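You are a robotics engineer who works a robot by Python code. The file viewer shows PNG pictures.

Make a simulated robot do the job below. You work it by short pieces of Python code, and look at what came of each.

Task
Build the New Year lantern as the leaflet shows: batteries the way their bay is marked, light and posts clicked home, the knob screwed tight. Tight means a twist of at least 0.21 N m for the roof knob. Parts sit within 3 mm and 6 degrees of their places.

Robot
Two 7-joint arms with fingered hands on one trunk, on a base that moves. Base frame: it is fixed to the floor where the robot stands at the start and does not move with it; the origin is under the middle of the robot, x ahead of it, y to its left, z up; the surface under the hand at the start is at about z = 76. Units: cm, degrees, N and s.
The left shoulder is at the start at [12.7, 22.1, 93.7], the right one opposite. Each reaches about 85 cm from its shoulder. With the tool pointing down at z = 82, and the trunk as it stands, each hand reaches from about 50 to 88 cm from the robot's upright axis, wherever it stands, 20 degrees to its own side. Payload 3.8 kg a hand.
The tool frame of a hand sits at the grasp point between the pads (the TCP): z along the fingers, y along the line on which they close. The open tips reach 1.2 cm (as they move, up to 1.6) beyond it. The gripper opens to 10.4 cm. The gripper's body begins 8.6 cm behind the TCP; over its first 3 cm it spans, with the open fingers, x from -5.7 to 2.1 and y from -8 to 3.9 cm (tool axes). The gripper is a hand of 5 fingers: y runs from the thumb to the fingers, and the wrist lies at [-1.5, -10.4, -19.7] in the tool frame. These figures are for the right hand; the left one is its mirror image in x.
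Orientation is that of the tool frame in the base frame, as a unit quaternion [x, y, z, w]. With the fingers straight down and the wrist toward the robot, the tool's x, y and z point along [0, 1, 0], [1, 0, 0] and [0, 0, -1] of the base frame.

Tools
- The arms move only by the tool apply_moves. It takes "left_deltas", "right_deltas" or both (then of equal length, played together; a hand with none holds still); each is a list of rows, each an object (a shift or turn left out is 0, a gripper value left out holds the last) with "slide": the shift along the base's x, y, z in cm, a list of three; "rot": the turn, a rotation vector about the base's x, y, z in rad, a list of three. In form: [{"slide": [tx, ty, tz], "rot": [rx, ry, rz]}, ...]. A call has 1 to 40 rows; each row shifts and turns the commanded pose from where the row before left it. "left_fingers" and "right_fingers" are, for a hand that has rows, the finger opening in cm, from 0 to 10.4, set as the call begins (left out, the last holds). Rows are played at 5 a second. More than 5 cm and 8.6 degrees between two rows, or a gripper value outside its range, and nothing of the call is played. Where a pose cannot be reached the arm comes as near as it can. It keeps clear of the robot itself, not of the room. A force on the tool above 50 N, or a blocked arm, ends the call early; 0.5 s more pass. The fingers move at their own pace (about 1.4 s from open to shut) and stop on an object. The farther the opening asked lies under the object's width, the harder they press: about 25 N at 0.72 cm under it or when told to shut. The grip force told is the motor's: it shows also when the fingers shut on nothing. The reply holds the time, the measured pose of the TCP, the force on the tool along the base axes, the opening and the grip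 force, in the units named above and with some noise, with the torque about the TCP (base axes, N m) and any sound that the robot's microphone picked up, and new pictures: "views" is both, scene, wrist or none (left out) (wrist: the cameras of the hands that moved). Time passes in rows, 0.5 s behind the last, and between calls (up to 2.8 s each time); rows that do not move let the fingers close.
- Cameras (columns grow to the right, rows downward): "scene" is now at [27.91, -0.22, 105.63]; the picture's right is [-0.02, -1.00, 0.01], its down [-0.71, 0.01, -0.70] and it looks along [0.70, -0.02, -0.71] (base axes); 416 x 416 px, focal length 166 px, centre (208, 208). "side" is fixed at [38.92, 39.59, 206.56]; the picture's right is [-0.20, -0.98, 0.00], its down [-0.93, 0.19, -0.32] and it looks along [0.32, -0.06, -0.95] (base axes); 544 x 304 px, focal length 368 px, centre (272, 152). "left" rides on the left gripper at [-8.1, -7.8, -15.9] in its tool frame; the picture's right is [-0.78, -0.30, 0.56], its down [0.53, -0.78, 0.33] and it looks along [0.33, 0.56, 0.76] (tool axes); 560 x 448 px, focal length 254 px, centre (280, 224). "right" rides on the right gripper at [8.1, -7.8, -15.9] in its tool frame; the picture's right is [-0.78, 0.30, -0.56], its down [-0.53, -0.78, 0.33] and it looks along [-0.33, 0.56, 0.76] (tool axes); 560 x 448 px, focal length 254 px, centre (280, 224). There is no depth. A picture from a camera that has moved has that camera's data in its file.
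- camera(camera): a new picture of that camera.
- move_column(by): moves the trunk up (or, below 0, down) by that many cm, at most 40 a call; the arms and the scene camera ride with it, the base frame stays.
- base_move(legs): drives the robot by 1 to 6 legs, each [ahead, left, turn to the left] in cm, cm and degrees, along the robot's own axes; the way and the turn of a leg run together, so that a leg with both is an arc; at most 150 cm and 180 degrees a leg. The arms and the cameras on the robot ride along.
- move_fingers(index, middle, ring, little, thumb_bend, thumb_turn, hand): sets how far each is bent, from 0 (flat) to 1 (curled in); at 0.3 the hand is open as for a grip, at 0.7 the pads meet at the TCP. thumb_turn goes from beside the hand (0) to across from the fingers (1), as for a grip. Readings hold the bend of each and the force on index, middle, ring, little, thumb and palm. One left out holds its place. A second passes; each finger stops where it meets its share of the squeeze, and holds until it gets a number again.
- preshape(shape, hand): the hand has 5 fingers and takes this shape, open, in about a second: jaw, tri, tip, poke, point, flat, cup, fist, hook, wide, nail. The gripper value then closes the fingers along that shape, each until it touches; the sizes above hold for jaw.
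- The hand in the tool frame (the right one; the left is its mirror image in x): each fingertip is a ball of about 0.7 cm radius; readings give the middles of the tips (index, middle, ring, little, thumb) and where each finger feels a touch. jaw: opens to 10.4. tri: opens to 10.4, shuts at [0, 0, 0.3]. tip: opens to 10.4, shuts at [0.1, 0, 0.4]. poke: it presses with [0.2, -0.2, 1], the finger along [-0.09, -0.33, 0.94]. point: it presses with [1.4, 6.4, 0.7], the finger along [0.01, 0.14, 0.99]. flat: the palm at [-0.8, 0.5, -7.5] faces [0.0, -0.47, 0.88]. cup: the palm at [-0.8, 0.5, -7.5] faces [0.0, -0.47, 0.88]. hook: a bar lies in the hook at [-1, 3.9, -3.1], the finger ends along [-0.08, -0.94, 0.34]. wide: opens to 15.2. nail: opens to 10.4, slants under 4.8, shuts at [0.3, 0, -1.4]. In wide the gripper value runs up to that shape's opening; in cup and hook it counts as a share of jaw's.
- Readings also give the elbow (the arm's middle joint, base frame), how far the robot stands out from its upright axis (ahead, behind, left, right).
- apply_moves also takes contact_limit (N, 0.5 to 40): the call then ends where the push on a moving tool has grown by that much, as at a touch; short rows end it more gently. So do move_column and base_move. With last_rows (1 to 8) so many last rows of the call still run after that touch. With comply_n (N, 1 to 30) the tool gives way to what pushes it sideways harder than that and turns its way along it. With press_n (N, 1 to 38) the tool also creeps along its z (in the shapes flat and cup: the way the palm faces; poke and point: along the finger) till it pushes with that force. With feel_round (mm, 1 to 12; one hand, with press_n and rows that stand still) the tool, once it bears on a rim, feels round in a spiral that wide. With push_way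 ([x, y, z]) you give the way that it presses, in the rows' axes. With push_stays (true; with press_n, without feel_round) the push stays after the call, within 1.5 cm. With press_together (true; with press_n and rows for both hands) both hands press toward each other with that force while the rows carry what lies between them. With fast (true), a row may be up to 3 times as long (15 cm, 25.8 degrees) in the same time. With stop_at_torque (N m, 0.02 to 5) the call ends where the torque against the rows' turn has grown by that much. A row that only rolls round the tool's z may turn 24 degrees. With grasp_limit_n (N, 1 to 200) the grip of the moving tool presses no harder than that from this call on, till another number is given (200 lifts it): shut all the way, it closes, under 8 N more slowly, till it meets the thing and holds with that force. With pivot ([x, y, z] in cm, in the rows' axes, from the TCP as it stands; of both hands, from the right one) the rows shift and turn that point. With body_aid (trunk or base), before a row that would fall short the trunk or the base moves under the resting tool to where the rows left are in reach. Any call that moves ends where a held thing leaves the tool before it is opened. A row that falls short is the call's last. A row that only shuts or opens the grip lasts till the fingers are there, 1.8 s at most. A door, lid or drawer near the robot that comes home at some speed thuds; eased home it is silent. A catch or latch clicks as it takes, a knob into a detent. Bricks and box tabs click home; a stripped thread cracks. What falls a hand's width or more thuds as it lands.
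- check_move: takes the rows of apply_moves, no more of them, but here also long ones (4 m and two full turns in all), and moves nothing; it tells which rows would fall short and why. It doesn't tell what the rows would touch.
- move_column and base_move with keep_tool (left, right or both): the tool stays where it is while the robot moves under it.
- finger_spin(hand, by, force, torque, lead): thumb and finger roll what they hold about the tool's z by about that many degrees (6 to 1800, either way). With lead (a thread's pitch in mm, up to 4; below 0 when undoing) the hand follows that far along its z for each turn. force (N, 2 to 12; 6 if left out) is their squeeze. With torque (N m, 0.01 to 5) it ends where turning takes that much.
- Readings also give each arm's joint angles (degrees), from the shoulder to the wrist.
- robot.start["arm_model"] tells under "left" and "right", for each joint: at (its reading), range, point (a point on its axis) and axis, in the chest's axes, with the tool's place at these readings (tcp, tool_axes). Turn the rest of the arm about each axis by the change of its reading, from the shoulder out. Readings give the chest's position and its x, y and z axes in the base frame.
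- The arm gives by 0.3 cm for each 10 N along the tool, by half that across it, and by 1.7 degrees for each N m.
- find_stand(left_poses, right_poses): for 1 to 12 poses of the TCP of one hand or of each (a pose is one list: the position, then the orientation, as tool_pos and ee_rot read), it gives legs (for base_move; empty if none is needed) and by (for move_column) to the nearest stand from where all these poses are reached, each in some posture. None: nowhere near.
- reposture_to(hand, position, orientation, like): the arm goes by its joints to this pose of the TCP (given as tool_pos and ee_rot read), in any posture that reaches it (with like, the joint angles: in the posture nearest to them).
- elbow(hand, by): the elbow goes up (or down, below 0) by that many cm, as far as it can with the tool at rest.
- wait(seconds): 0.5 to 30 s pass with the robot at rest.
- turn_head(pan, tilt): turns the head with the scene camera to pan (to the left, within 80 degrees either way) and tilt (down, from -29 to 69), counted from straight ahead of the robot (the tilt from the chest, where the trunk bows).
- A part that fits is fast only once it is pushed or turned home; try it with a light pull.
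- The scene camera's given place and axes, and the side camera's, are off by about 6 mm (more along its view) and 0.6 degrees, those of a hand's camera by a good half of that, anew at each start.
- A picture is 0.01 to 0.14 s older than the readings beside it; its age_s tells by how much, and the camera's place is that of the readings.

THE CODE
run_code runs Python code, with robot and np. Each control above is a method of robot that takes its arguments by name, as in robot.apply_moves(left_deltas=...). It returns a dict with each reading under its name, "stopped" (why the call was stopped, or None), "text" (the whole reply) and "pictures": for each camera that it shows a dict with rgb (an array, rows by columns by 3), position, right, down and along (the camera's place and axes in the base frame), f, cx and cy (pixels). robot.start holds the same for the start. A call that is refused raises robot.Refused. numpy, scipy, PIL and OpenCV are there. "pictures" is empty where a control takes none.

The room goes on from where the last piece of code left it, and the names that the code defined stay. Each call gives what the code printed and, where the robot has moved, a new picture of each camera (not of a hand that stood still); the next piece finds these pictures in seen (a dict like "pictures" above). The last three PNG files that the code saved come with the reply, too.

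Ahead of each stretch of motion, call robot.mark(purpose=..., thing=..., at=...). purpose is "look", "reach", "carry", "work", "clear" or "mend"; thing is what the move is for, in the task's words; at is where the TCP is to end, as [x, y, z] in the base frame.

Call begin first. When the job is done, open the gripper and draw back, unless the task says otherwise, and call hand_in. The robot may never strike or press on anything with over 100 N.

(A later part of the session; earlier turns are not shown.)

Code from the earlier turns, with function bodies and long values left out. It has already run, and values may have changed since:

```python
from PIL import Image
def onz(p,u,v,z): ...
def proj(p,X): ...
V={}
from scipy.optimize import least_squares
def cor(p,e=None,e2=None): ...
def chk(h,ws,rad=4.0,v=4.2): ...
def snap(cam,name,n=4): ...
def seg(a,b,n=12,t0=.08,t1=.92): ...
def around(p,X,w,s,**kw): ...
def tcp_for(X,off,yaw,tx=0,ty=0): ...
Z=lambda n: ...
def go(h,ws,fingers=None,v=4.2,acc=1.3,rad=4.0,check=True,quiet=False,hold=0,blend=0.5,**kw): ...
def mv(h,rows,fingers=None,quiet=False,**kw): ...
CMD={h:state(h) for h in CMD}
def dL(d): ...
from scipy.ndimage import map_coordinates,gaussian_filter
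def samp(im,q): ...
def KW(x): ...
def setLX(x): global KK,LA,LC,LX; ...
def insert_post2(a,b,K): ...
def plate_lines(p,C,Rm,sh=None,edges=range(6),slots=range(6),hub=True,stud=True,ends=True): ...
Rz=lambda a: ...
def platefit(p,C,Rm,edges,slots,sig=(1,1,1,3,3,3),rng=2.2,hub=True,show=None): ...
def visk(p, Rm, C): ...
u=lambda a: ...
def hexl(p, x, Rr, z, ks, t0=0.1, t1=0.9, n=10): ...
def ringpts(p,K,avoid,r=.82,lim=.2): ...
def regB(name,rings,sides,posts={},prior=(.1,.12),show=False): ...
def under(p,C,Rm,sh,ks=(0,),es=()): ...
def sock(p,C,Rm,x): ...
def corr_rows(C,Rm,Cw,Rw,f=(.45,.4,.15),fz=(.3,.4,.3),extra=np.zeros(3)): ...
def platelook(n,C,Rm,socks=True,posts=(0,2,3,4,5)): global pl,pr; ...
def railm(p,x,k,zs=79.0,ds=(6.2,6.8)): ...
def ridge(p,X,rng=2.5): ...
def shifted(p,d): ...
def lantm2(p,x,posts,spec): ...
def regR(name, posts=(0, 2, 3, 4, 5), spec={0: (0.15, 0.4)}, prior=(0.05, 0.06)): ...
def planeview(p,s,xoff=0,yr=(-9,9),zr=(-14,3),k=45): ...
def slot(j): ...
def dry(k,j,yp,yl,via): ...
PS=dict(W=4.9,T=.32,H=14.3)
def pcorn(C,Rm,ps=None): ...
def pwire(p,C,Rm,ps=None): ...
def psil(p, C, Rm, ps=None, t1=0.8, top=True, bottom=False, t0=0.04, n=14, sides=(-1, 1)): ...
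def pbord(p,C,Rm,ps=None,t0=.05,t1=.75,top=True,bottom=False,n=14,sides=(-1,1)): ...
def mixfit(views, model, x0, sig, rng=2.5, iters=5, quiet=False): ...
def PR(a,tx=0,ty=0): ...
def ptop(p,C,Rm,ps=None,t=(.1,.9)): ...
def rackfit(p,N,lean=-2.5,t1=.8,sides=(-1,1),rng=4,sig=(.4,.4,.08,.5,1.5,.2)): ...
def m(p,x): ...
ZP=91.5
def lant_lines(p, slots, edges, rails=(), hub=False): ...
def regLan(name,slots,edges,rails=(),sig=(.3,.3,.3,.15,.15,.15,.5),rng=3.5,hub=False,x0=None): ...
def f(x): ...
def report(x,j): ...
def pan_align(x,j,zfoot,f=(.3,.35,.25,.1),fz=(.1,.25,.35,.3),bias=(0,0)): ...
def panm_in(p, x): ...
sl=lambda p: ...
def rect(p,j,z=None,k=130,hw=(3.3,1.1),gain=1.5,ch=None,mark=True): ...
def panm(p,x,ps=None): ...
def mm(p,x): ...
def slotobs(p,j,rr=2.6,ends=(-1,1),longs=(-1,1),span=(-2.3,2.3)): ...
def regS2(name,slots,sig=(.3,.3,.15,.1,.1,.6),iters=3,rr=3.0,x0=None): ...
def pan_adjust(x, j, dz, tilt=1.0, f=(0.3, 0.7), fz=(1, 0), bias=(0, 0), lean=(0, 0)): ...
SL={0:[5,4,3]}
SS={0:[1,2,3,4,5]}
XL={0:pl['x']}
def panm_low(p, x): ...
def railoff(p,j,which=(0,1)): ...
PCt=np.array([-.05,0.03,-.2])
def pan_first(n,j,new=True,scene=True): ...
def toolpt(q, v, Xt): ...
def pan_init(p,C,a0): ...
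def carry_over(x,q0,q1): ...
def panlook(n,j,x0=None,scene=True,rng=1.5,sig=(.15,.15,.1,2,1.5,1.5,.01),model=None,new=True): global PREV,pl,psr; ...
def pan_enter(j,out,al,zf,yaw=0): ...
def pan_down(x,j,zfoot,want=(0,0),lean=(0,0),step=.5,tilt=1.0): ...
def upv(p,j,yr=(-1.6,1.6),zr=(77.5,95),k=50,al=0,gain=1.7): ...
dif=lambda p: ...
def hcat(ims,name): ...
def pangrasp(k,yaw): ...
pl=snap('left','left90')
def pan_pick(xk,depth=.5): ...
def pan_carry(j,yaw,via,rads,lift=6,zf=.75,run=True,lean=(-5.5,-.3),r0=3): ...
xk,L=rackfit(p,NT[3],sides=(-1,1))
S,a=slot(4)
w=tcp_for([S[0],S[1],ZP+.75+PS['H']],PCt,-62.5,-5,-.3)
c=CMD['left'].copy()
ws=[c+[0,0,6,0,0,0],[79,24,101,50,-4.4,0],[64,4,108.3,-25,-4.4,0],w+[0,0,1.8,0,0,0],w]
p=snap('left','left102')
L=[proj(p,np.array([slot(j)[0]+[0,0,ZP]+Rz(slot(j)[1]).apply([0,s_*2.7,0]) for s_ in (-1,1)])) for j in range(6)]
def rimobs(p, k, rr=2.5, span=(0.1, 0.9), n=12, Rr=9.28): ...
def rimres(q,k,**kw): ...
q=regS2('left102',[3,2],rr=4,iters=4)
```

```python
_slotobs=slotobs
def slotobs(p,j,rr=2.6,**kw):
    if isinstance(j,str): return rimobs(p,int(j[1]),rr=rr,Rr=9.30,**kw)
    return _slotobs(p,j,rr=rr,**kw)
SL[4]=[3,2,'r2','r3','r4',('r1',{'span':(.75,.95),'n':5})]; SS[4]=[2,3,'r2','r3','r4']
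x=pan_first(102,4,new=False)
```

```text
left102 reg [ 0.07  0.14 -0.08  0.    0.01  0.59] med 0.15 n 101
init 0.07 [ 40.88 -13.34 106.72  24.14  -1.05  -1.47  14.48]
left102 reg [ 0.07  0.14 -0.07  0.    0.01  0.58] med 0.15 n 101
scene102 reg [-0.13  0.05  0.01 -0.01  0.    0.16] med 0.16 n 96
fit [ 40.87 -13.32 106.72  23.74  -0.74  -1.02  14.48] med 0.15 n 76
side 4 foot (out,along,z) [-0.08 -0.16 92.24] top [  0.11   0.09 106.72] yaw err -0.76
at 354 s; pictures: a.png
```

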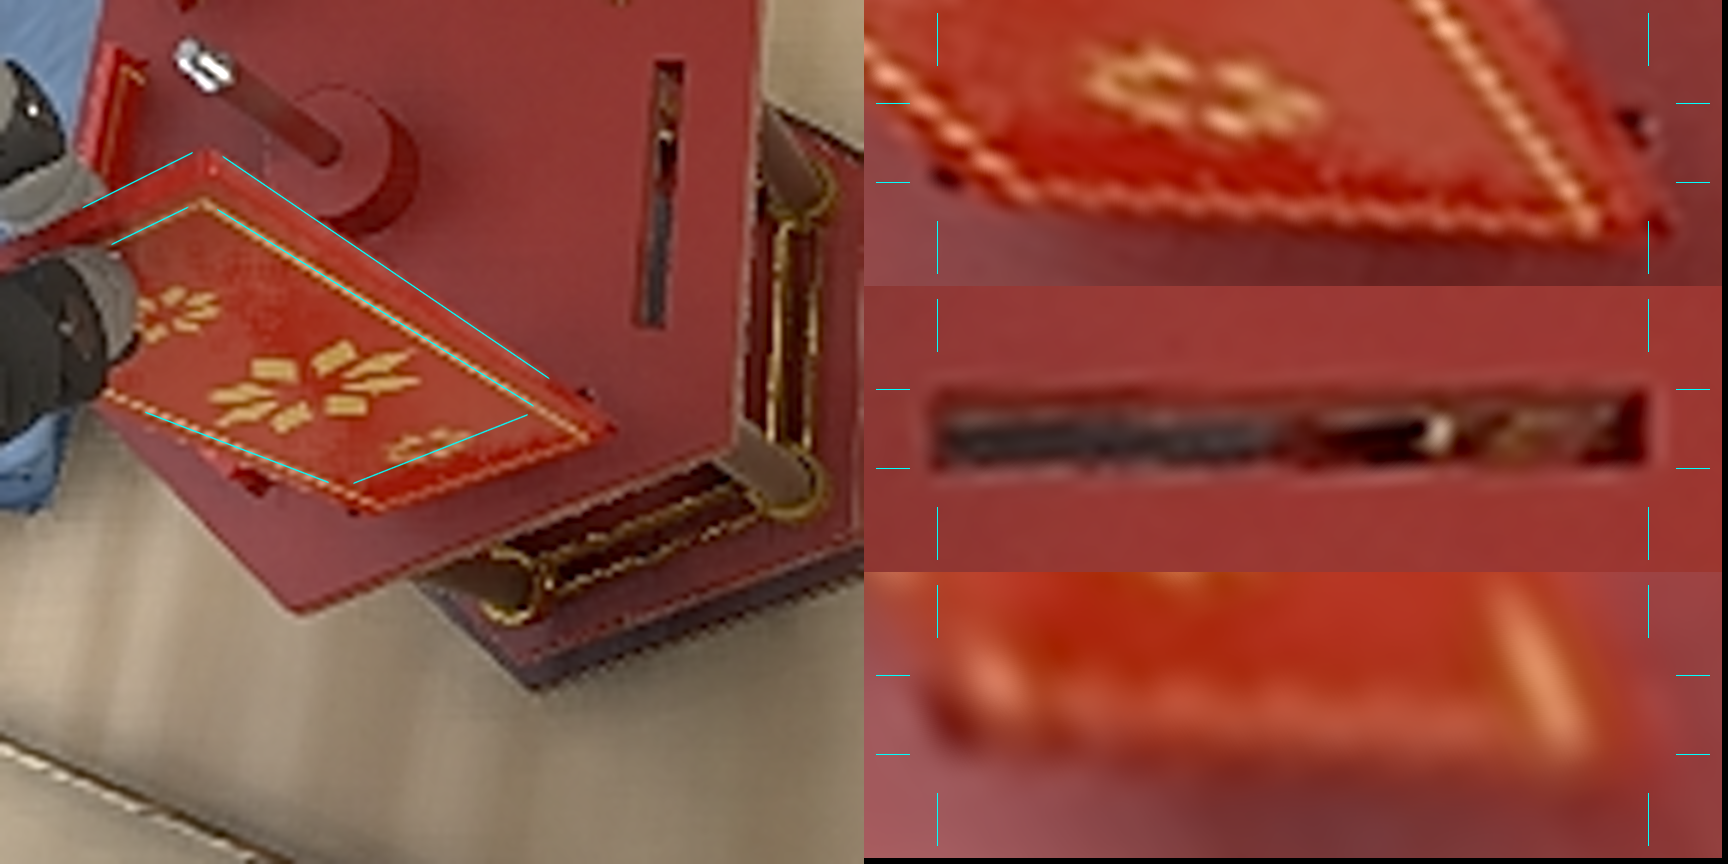

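```python
def pan_from_corners(p,x0,px):
    # px: pixels of the two lower border corners (camera side first)
    def f(y):
        x_=x0.copy(); x_[3:6]=y; C=x_[:3]; Rm=PR(*y); v=Rm.inv().apply(p['position']-C); i=1 if v[0]>0 else -1; j=1 if v[1]>0 else -1
        P=lambda a:C+Rm.apply([a*PS['bx'],j*PS['T']/2,-(PS['H']-PS['bz'])]); return (proj(p,np.array([P(i),P(-i)]))-px).ravel()
    s=least_squares(f,x0[3:6]); x_=x0.copy(); x_[3:6]=s.x; print(s.fun); return x_
c0=proj(pl,np.r_[slot(4)[0][:2],93]); o=np.floor(c0-72)
x0=pan_from_corners(pl,x,o+np.array([[588,437],[381,504]])/6); report(x0,4)
x=panlook(102,4,x0=x0,new=False)
```

```text
[-0.17  0.06  0.17 -0.04]
side 4 foot (out,along,z) [ 0.62  0.51 92.25] top [  0.11   0.09 106.72] yaw err -4.35
left102 reg [ 0.07  0.14 -0.07  0.    0.01  0.58] med 0.15 n 101
scene102 reg [-0.13  0.05  0.01 -0.01  0.    0.16] med 0.16 n 96
fit [ 40.83 -13.38 106.74  20.75   2.24   1.48  14.48] med 0.08 n 101
side 4 foot (out,along,z) [ 0.67  0.49 92.27] top [  0.08   0.15 106.74] yaw err -3.75
at 354 s; pictures: a.png
```

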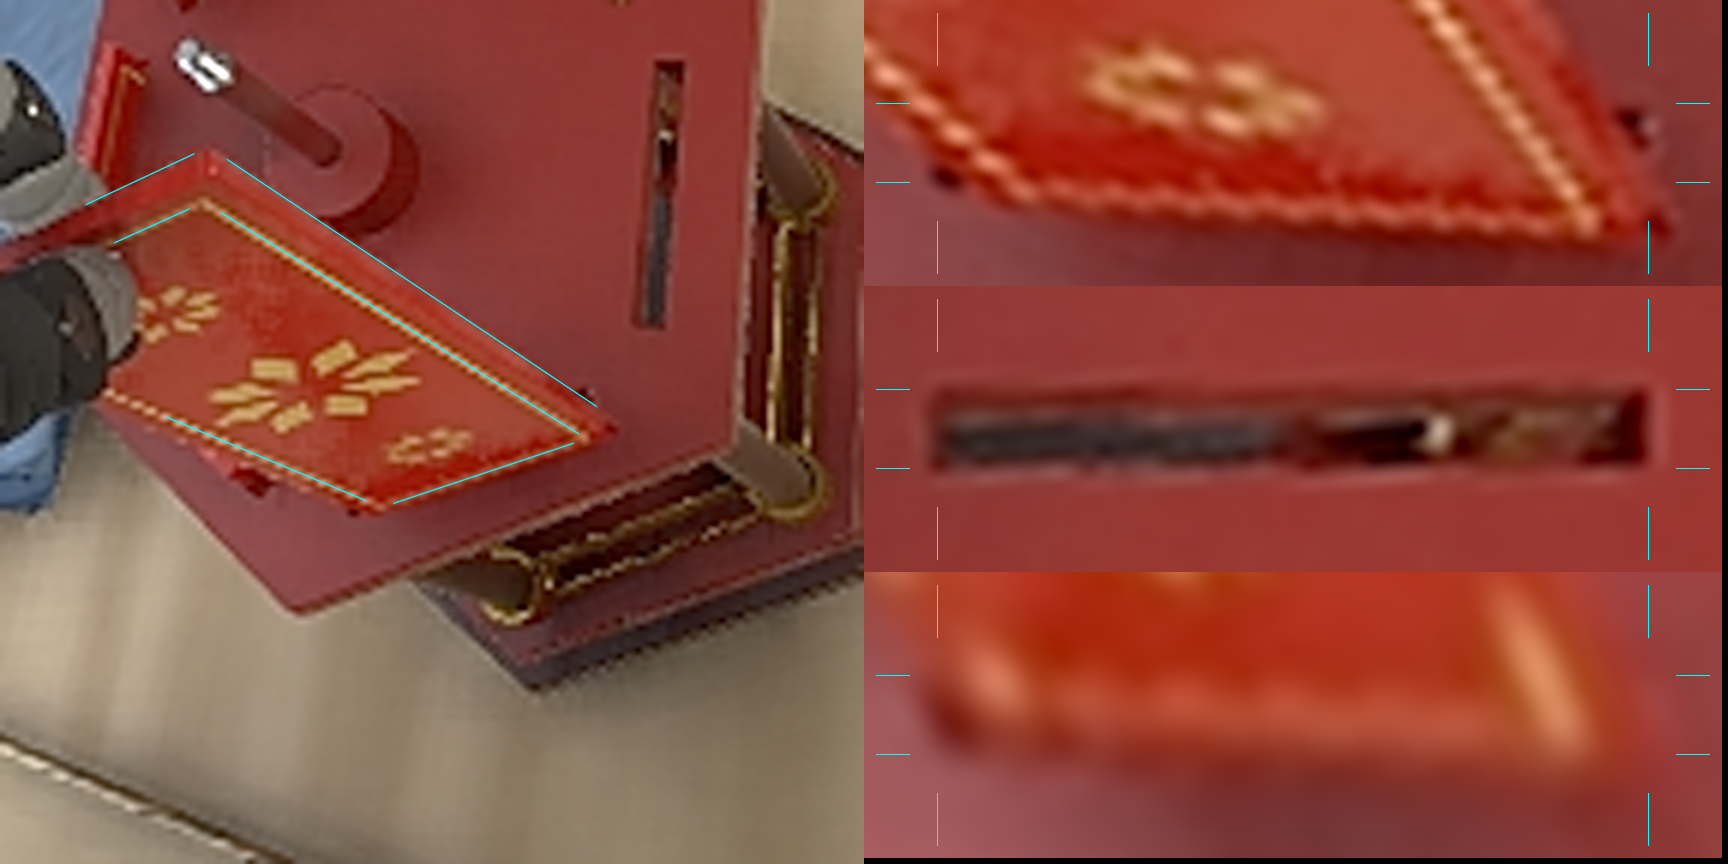

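```python
r=mv('left',pan_adjust(x,4,dz=-.35,f=(.3,.45,.25),fz=(.2,.5,.3))+Z(2),contact_limit=2.5)
x=panlook(103,4)
```

```text
rot [-1.5  -2.23  3.75] shift [ 0.16  0.   -0.33]
left [ 41.26 -13.3  106.01 -59.23  -7.11   0.54] F [0.0, -0.7, 0.2] mean [0.14, 0.28, 0.11] T [-0.01, 0.02, 0.0] w 0.01 g 12.3 ff [10.9, 0.0, 0.1, 0.0, 10.9, 0.1] 
   q [119.1, 50.1, -76.1, 131.4, 74.9, -87.6, 68.8] elb [55.02, 23.74, 116.34] touch [[-0.26, 0.15, 0.44], None, None, None, [-0.27, -0.2, 0.29]]
t 355.0 stopped None 
left103 reg [-0.02  0.03 -0.05 -0.01 -0.    0.57] med 0.15 n 101
rigid: side 4 foot (out,along,z) [-0.15 -0.01 91.7 ] top [ -0.2   -0.02 106.18] yaw err -0.03
scene103 reg [-0.11  0.02  0.   -0.01 -0.    0.17] med 0.23 n 95
fit [ 41.04 -13.56 106.2   27.55   0.26   0.36  14.48] med 0.1 n 105
side 4 foot (out,along,z) [-0.12  0.13 91.72] top [ -0.18   0.04 106.2 ] yaw err 3.05
at 355 s; pictures: scene, left, side, a.png
```

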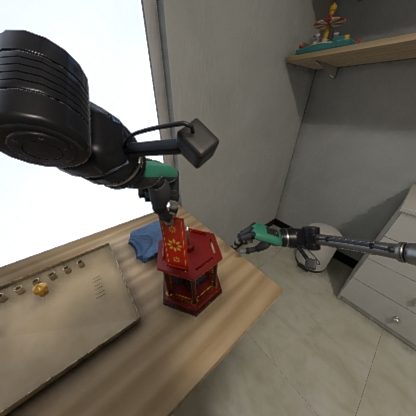

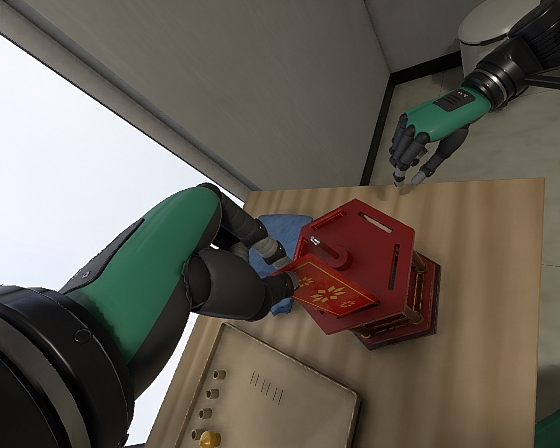

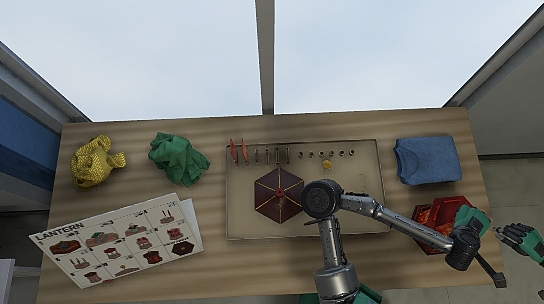

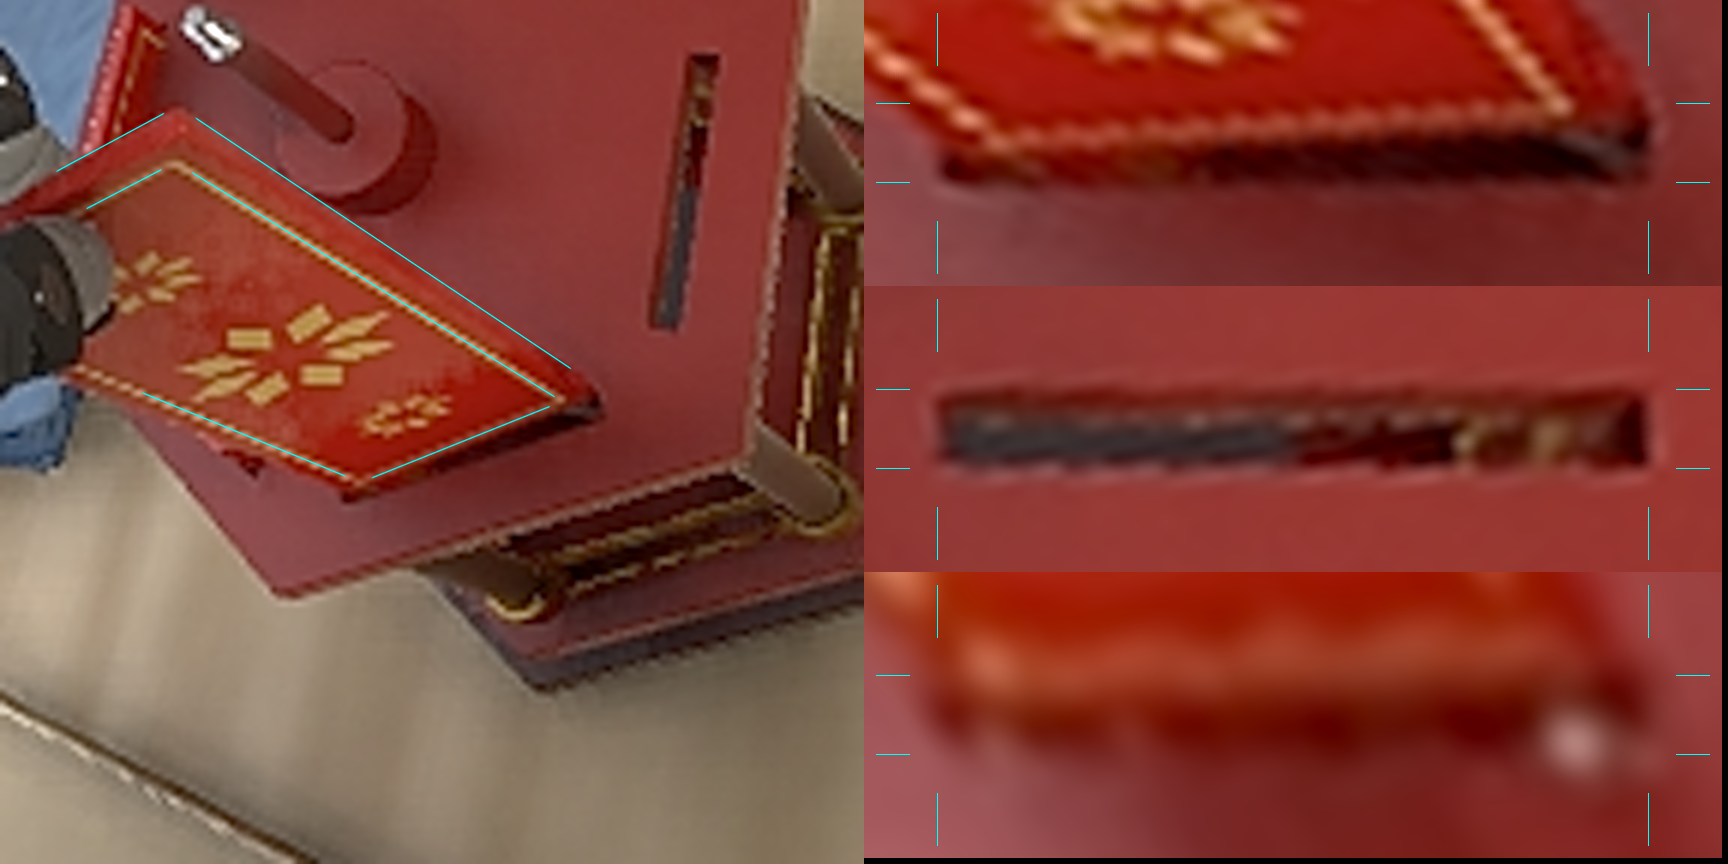

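```python
r=pan_enter(4,-0.13,0.11,91.70,yaw=2.8)
x=panlook(104,4,model=panm_in)
```

```text
left [ 41.22 -13.21 104.51 -61.69  -7.01   0.65] F [-0.2, -0.2, -1.4] mean None T [0.01, 0.02, -0.02] w 0.01 g 11.8 ff [10.8, 0.1, 0.0, 0.0, 10.9, 0.1] 
   q [116.8, 51.6, -76.7, 132.9, 73.3, -85.0, 66.9] elb [55.47, 24.63, 115.57] touch [[-0.28, 0.25, 0.39], None, None, None, [-0.33, -0.19, 0.35]]
t 356.8 stopped None 
left104 reg [-0.05 -0.11 -0.04 -0.   -0.    0.47] med 0.15 n 101
rigid: side 4 foot (out,along,z) [-0.    0.15 90.28] top [ -0.11   0.1  104.76] yaw err 0.56
scene104 reg [-0.1   0.02  0.01 -0.01 -0.    0.15] med 0.15 n 95
fit [ 40.94 -13.51 104.77  25.1    0.75   0.45  14.48] med 0.14 n 79
side 4 foot (out,along,z) [ 0.09  0.22 90.29] top [ -0.1    0.11 104.77] yaw err 0.6
at 357 s; pictures: scene, left, side, a.png
```

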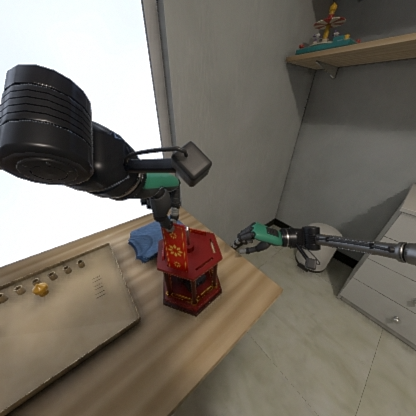

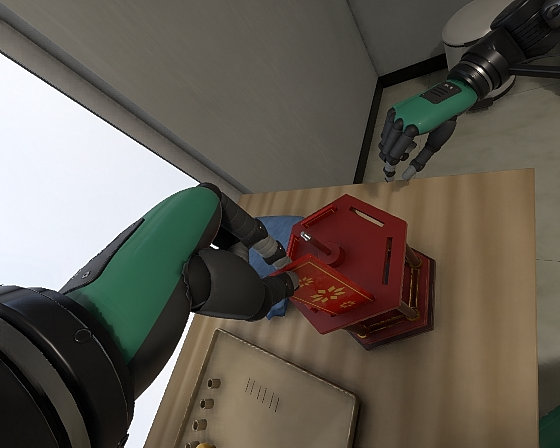

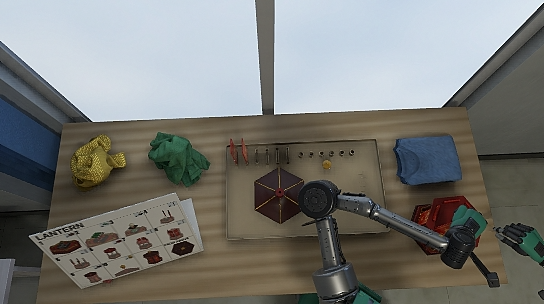

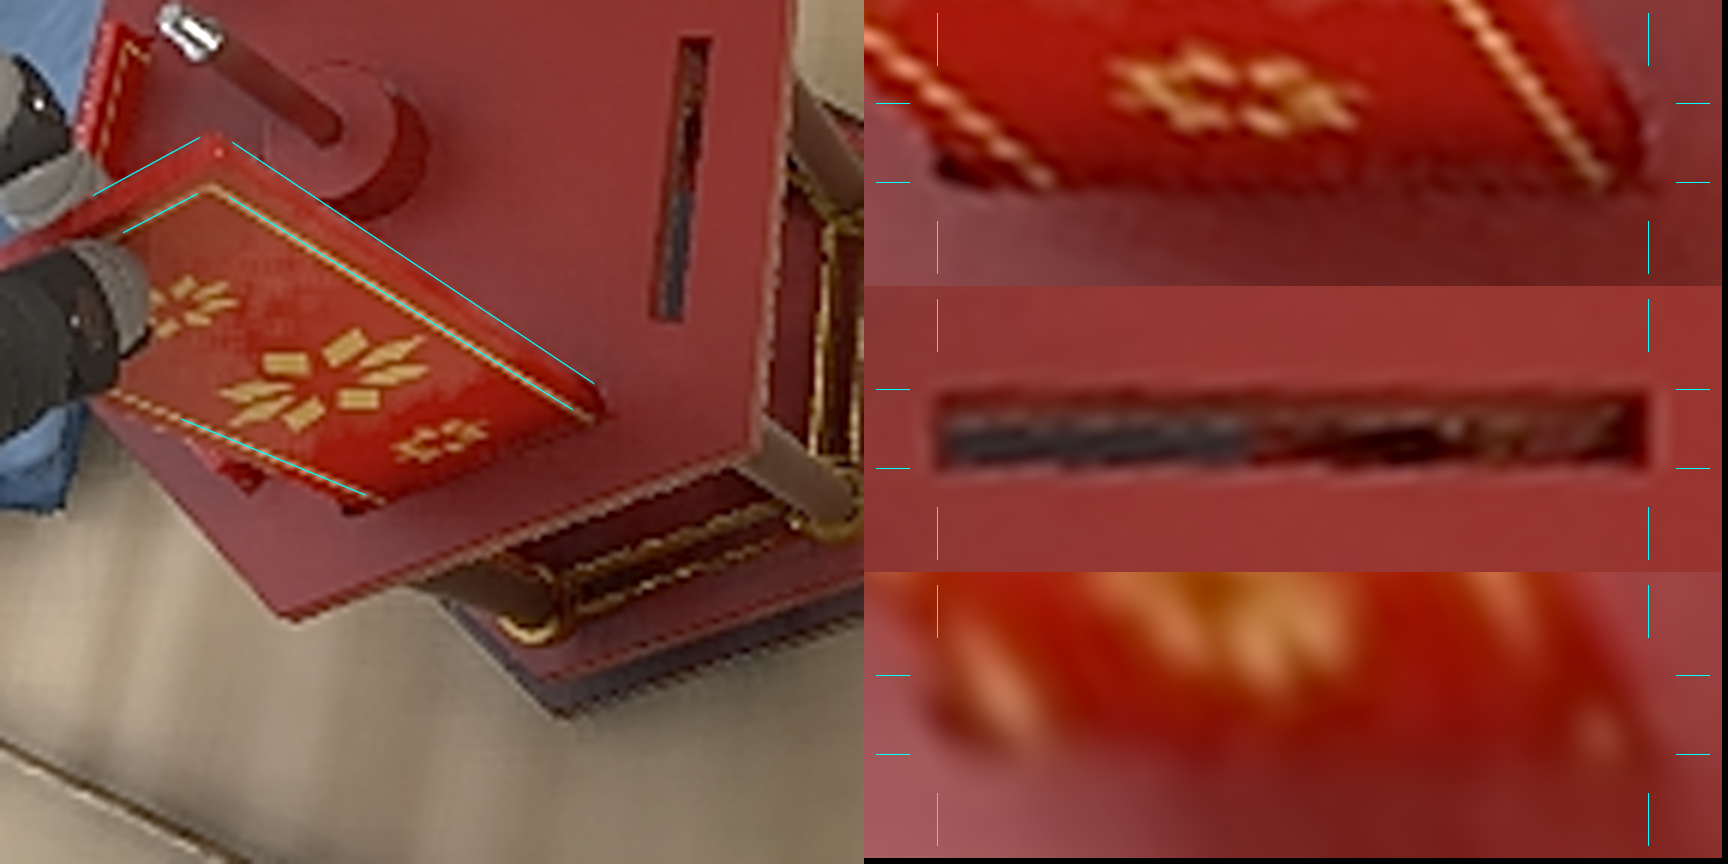

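```python
rows=pan_down(x,4,80.0,tilt=.8)
r=mv('left',rows+Z(1),contact_limit=2.5)
SL[4]=[3,2,'r2','r3',('r4',{'span':(.5,.9),'n':8})]
x=panlook(105,4,model=panm_low,scene=False)
print(railoff(pl,4))
hcat([around(pl,np.r_[slot(4)[0][:2],80],45,10,gain=1.8,lines=sum(panm_low(pl,x),[])),around(cor(V['scene105']),np.r_[slot(4)[0][:2],85],40,10,gain=1.8)],'b.png')
```

```text
down -10.287536632706036 shift [0.06 0.13 0.  ] rot [-0.39 -0.58 -0.  ]
left [ 41.1  -13.02  94.32 -61.77  -8.01   0.87] F [-0.3, 0.1, -0.5] mean None T [-0.02, -0.05, -0.02] w 0.01 g 11.8 ff [11.4, 0.1, 0.0, 0.1, 11.1, 0.1] 
   q [107.1, 54.8, -87.3, 140.4, 54.1, -78.5, 74.0] elb [55.84, 25.34, 110.92] touch [[-0.19, 0.08, 0.43], None, None, None, [-0.18, -0.24, 0.32]]
t 361.5 stopped None 
left105 reg [ 0.03 -0.07 -0.02 -0.01 -0.01  0.53] med 0.14 n 78
rigid: side 4 foot (out,along,z) [ 0.03  0.15 79.99] top [ 0.09  0.11 94.47] yaw err 0.51
fit [ 40.9  -13.28  94.47  24.12  -1.07   0.3   14.48] med 0.08 n 59
side 4 foot (out,along,z) [-0.14  0.13 79.99] top [ 0.13  0.05 94.47] yaw err -0.38
[-0.01 -0.01]
at 362 s; pictures: scene, left, side, a.png, b.png
```

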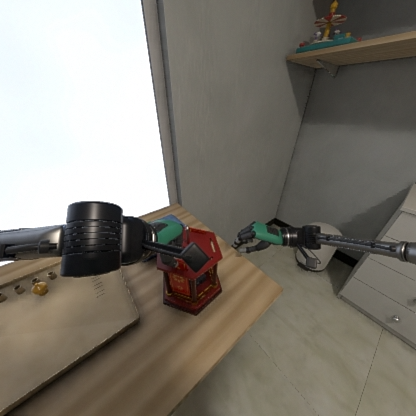

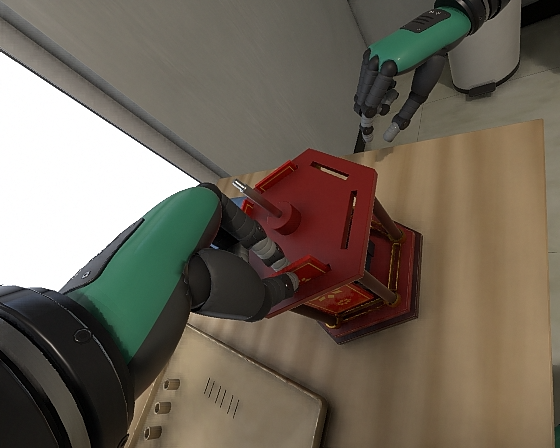

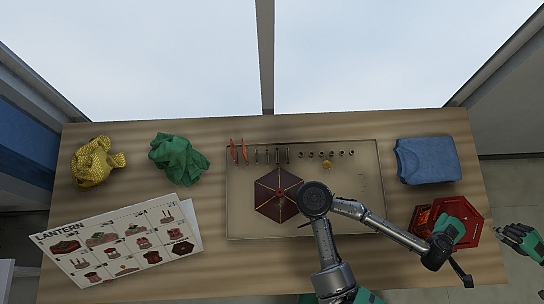

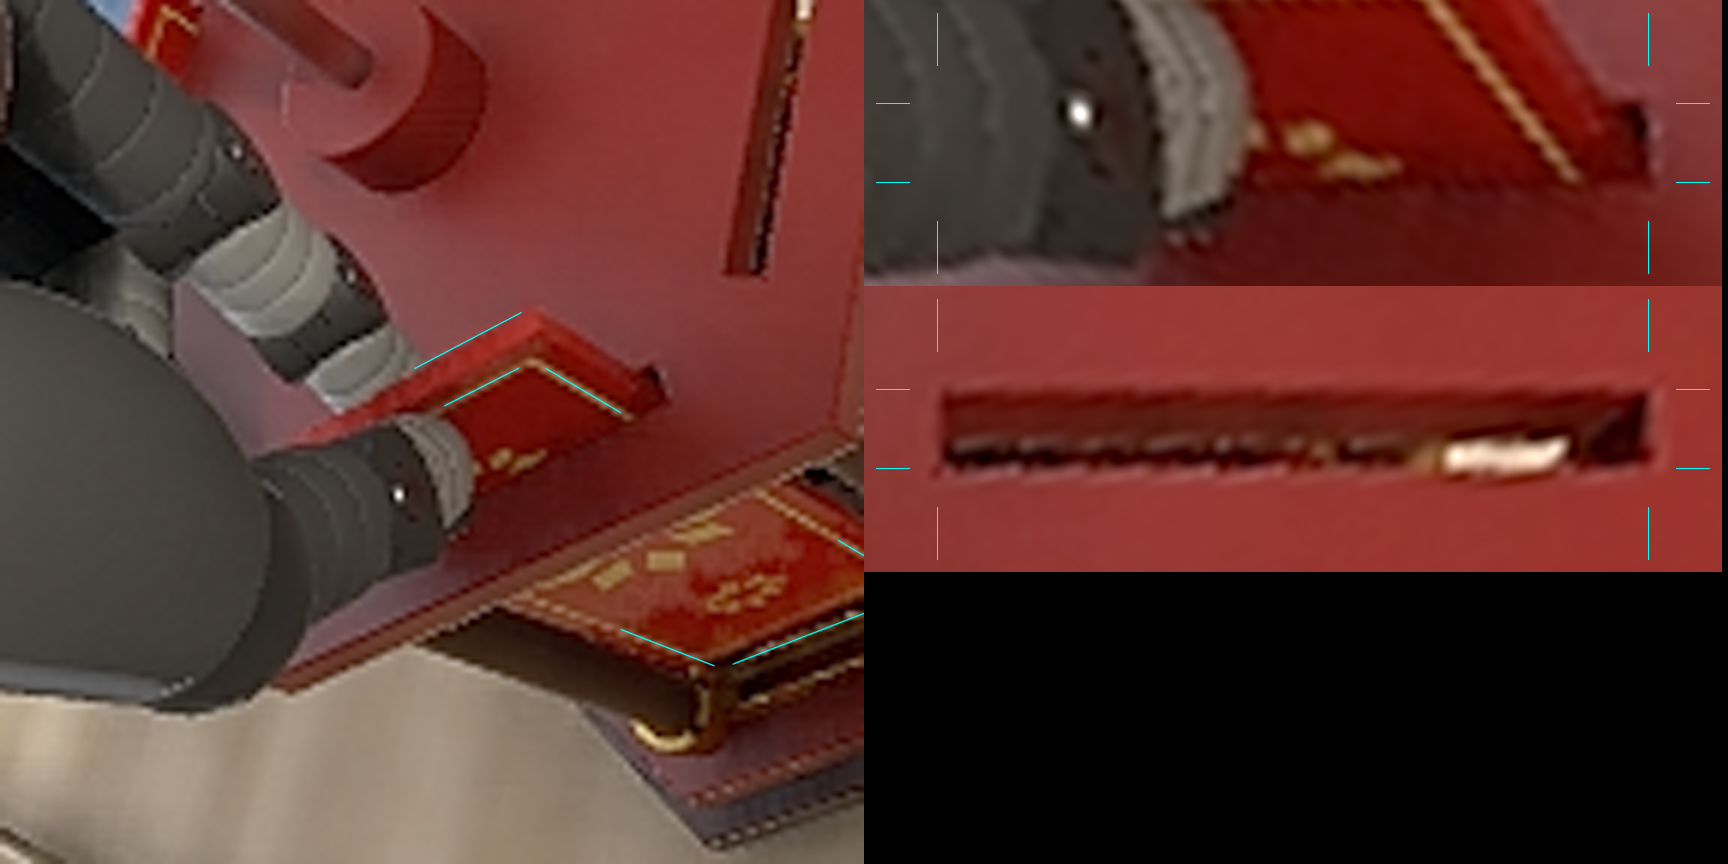

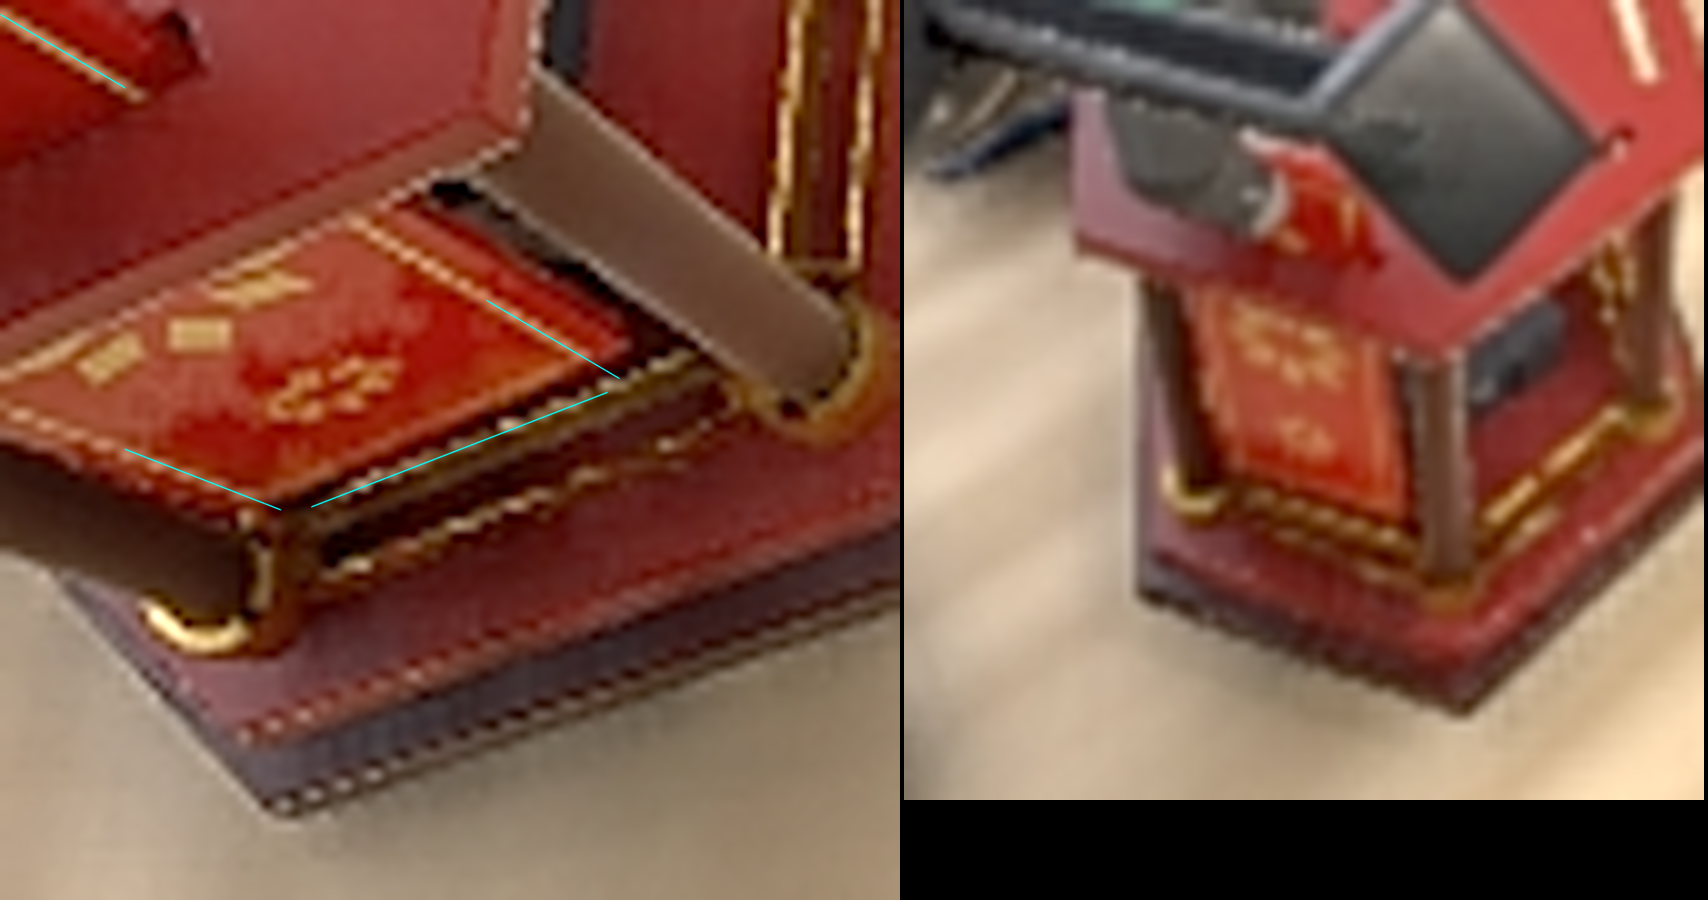

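```python
c0=proj(pl,np.r_[slot(4)[0][:2],80]); o=np.floor(c0-45)
x0=pan_from_corners(pl,x,o+np.array([[580,350],[243,495]])/10); report(x0,4)
x=panlook(105,4,x0=x0,model=panm_low,scene=False,new=False,rng=1.0)
hcat([around(pl,np.r_[slot(4)[0][:2],80],45,10,gain=1.8,lines=sum(panm_low(pl,x),[])),upv(cor(V['right105']),4,al=0)],'b.png')
Image.fromarray(around(cor(V['right105']),np.r_[LX[:2],85],110,4,gain=1.6)).save('c.png')
```

```text
[-0.45  0.2   0.47 -0.16]
side 4 foot (out,along,z) [-0.62 -0.32 80.01] top [ 0.13  0.05 94.47] yaw err 1.9
left105 reg [ 0.03 -0.06 -0.02 -0.01 -0.01  0.52] med 0.14 n 77
fit [ 40.91 -13.23  94.46  26.27  -2.87  -1.03  14.48] med 0.06 n 66
side 4 foot (out,along,z) [-0.54 -0.26 80.  ] top [ 0.17  0.02 94.46] yaw err 1.77
at 362 s; pictures: a.png, b.png, c.png
```

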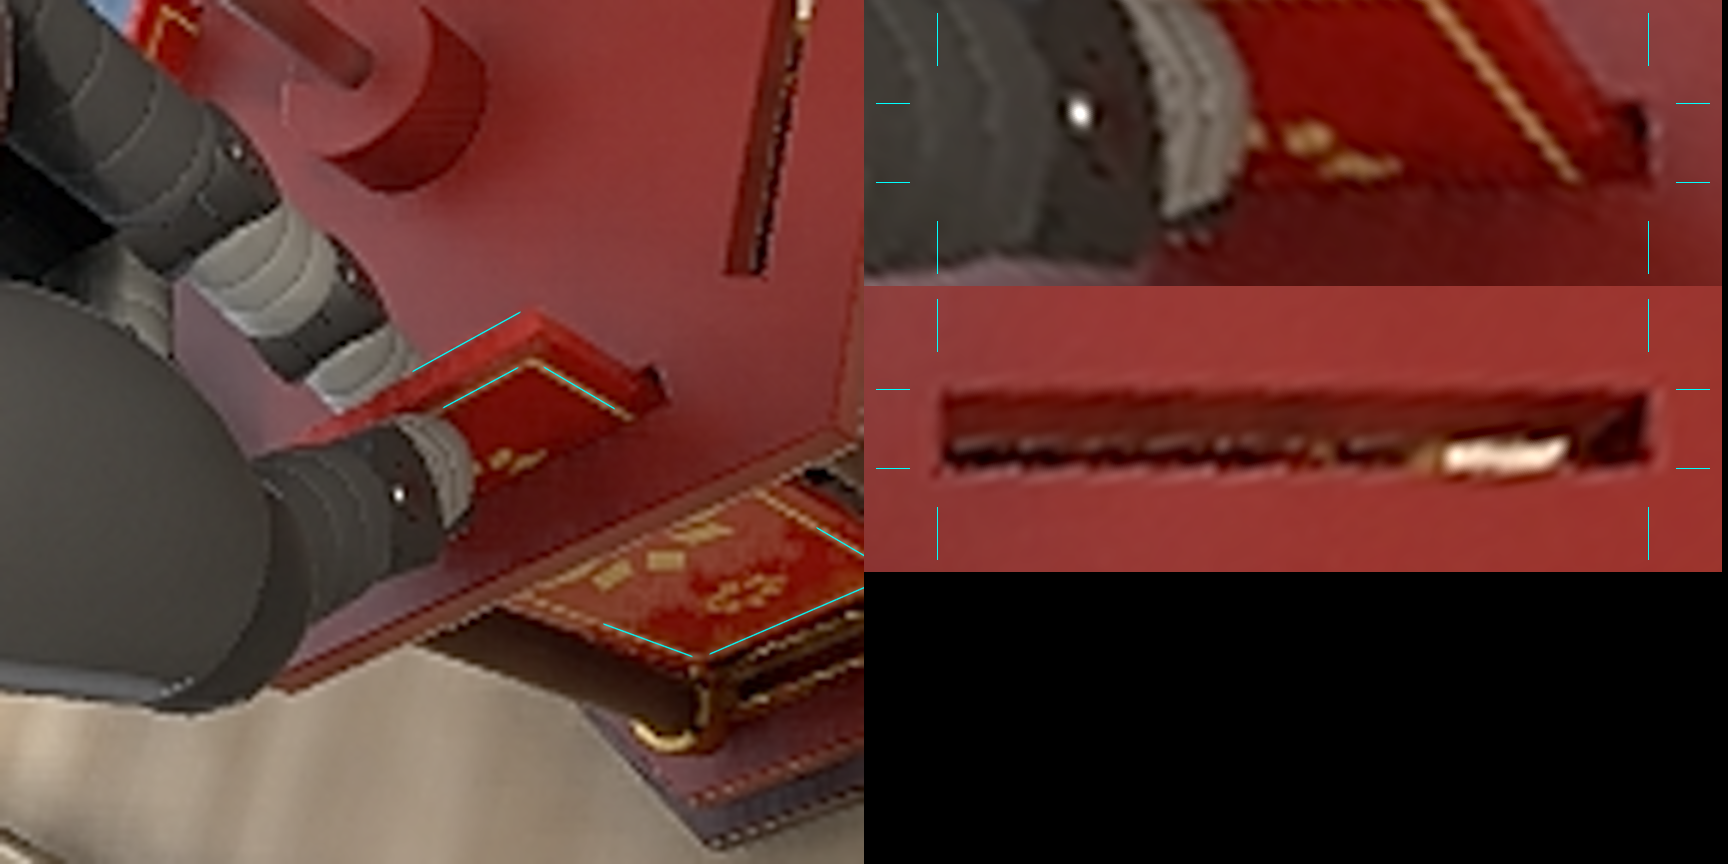

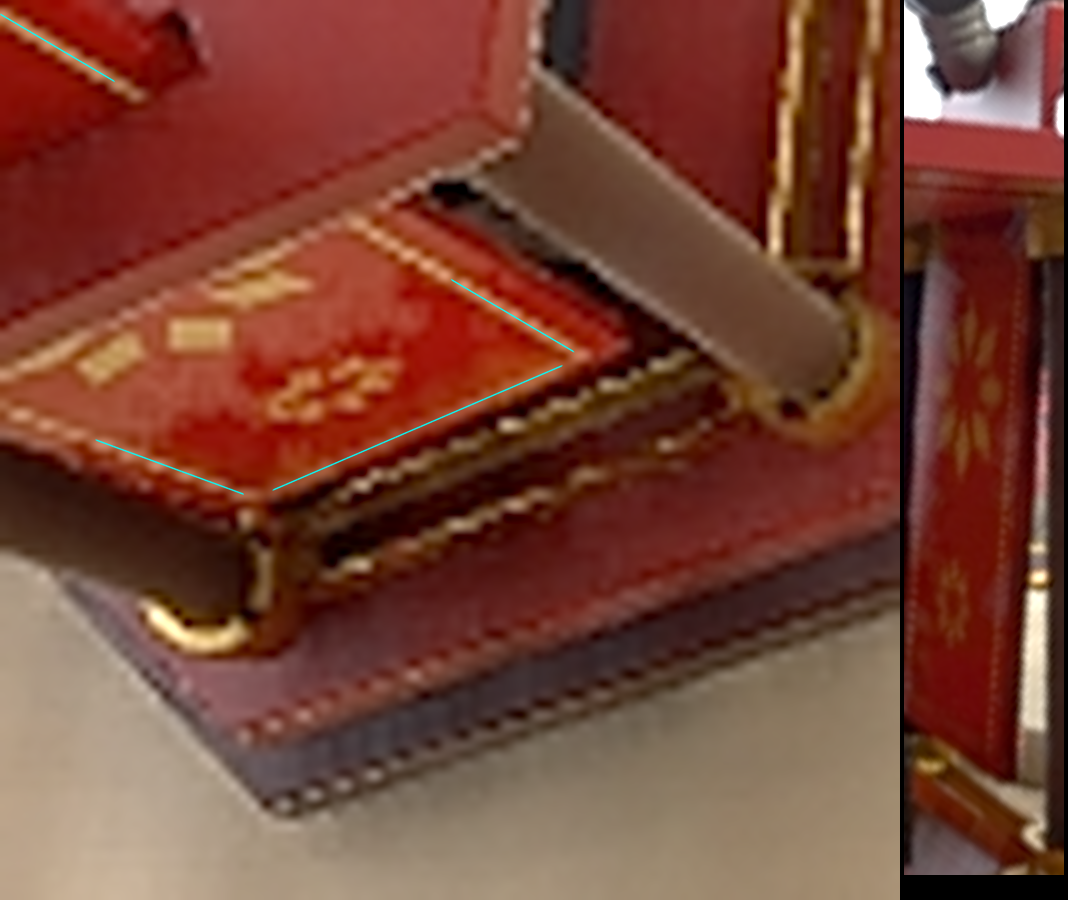

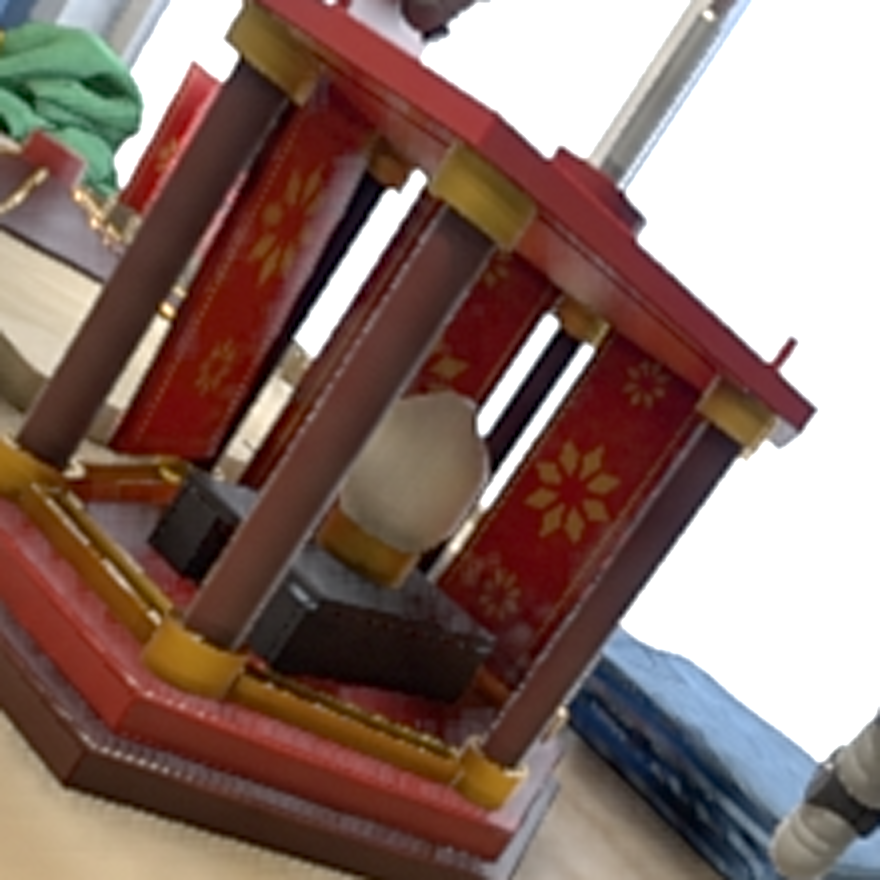

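```python
def pan_nudge(x,j,top=(0,0),tilt=(0,0),yaw=0,dz=0,n=3):
    # top: shift (out, along) ; tilt: share of the measured lean (out, along) taken out ; yaw in deg
    S,a=slot(j); dl=Rz(a).inv().apply(PR(*x[3:6]).apply([0,0,-1])); dw=np.array([dl[0]*(1-tilt[0]),dl[1]*(1-tilt[1]),dl[2]]); dw/=np.linalg.norm(dw)
    rv=Rz(a).apply(np.cross(dl,dw))+[0,0,np.radians(yaw)]; d=Rz(a).apply([top[0],top[1],dz]); print('shift',d,'rot',np.degrees(rv))
    return [{'slide':[float(v) for v in d/n],'rot':[float(v) for v in rv/n]} for k in range(n)]
r=mv('left',pan_nudge(x,4,top=(-.15,0),tilt=(.3,.7),yaw=-1.2,dz=-.3)+Z(1),contact_limit=2.0)
snap('left','left106'); pl=regS2('left106',SL[4],x0=XL[4])
hcat([around(pl,np.r_[slot(4)[0][:2],80],45,10,gain=1.8)],'b.png')
def pan_scan(pl,x0,j,model):
    # best start for the fit: try several leans and keep the one where the border lines are brightest
    im=pl['f32']; Y=gaussian_filter(im[...,1],.5); Rd=gaussian_filter(im[...,0]-im[...,1],.8); Hs=Y-gaussian_filter(Y,2.0); best=[]
    for dy in np.arange(-4,4.1,1.0):
        for tx in np.arange(-4,4.1,.25):
            for ty in np.arange(-3,3.1,.25):
                x_=x0.copy(); x_[3]+=dy; x_[4]=tx; x_[5]=ty; Q=np.vstack(model(pl,x_)[1]); best.append((np.mean(np.minimum(samp(Hs,Q),14)*(samp(Rd,Q)>35)),dy,tx,ty))
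    best.sort(reverse=True); print(np.round(best[:3],2)); x_=x0.copy(); x_[3]+=best[0][1]; x_[4:6]=best[0][2:]; return x_
x0=carry_over(PREV[0],PREV[1],pl); report(x0,4)
x0=pan_scan(pl,x0,4,panm_low)
x=panlook(106,4,x0=x0,model=panm_low,scene=False,new=False,rng=1.0)
hcat([around(pl,np.r_[slot(4)[0][:2],80],45,10,gain=1.8,lines=sum(panm_low(pl,x),[])),around(pl,np.r_[slot(4)[0][:2],80],45,10,gain=1.8)],'b.png')
```

```text
shift [ 0.06 -0.14 -0.3 ] rot [ 0.45  1.06 -1.22]
left [ 41.25 -13.18  94.   -62.81  -6.93   0.05] F [0.2, -0.4, 0.1] mean None T [-0.01, 0.03, 0.03] w 0.01 g 12.4 ff [11.2, 0.1, 0.1, 0.0, 11.5, 0.0] 
   q [106.5, 55.4, -87.2, 139.4, 55.4, -76.5, 71.9] elb [55.65, 25.64, 110.45] touch [[-0.16, 0.1, 0.38], None, None, None, [-0.2, -0.29, 0.32]]
t 362.6 stopped None 
left106 reg [-0.   -0.05 -0.03 -0.   -0.01  0.5 ] med 0.15 n 77
side 4 foot (out,along,z) [-0.4  -0.06 79.67] top [ 0.04 -0.03 94.14] yaw err 0.59
[[12.27  1.   -0.5   0.25]
 [12.05  1.   -0.5   0.  ]
 [12.03  2.   -0.5   0.25]]
left106 reg [ 0.01 -0.08 -0.07 -0.   -0.01  0.45] med 0.16 n 77
fit [ 41.02 -13.34  94.15  26.13  -0.41   0.4   14.48] med 0.01 n 66
side 4 foot (out,along,z) [-0.08  0.06 79.67] top [ 0.02 -0.04 94.15] yaw err 1.63
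at 363 s; pictures: scene, left, side, a.png, b.png
```

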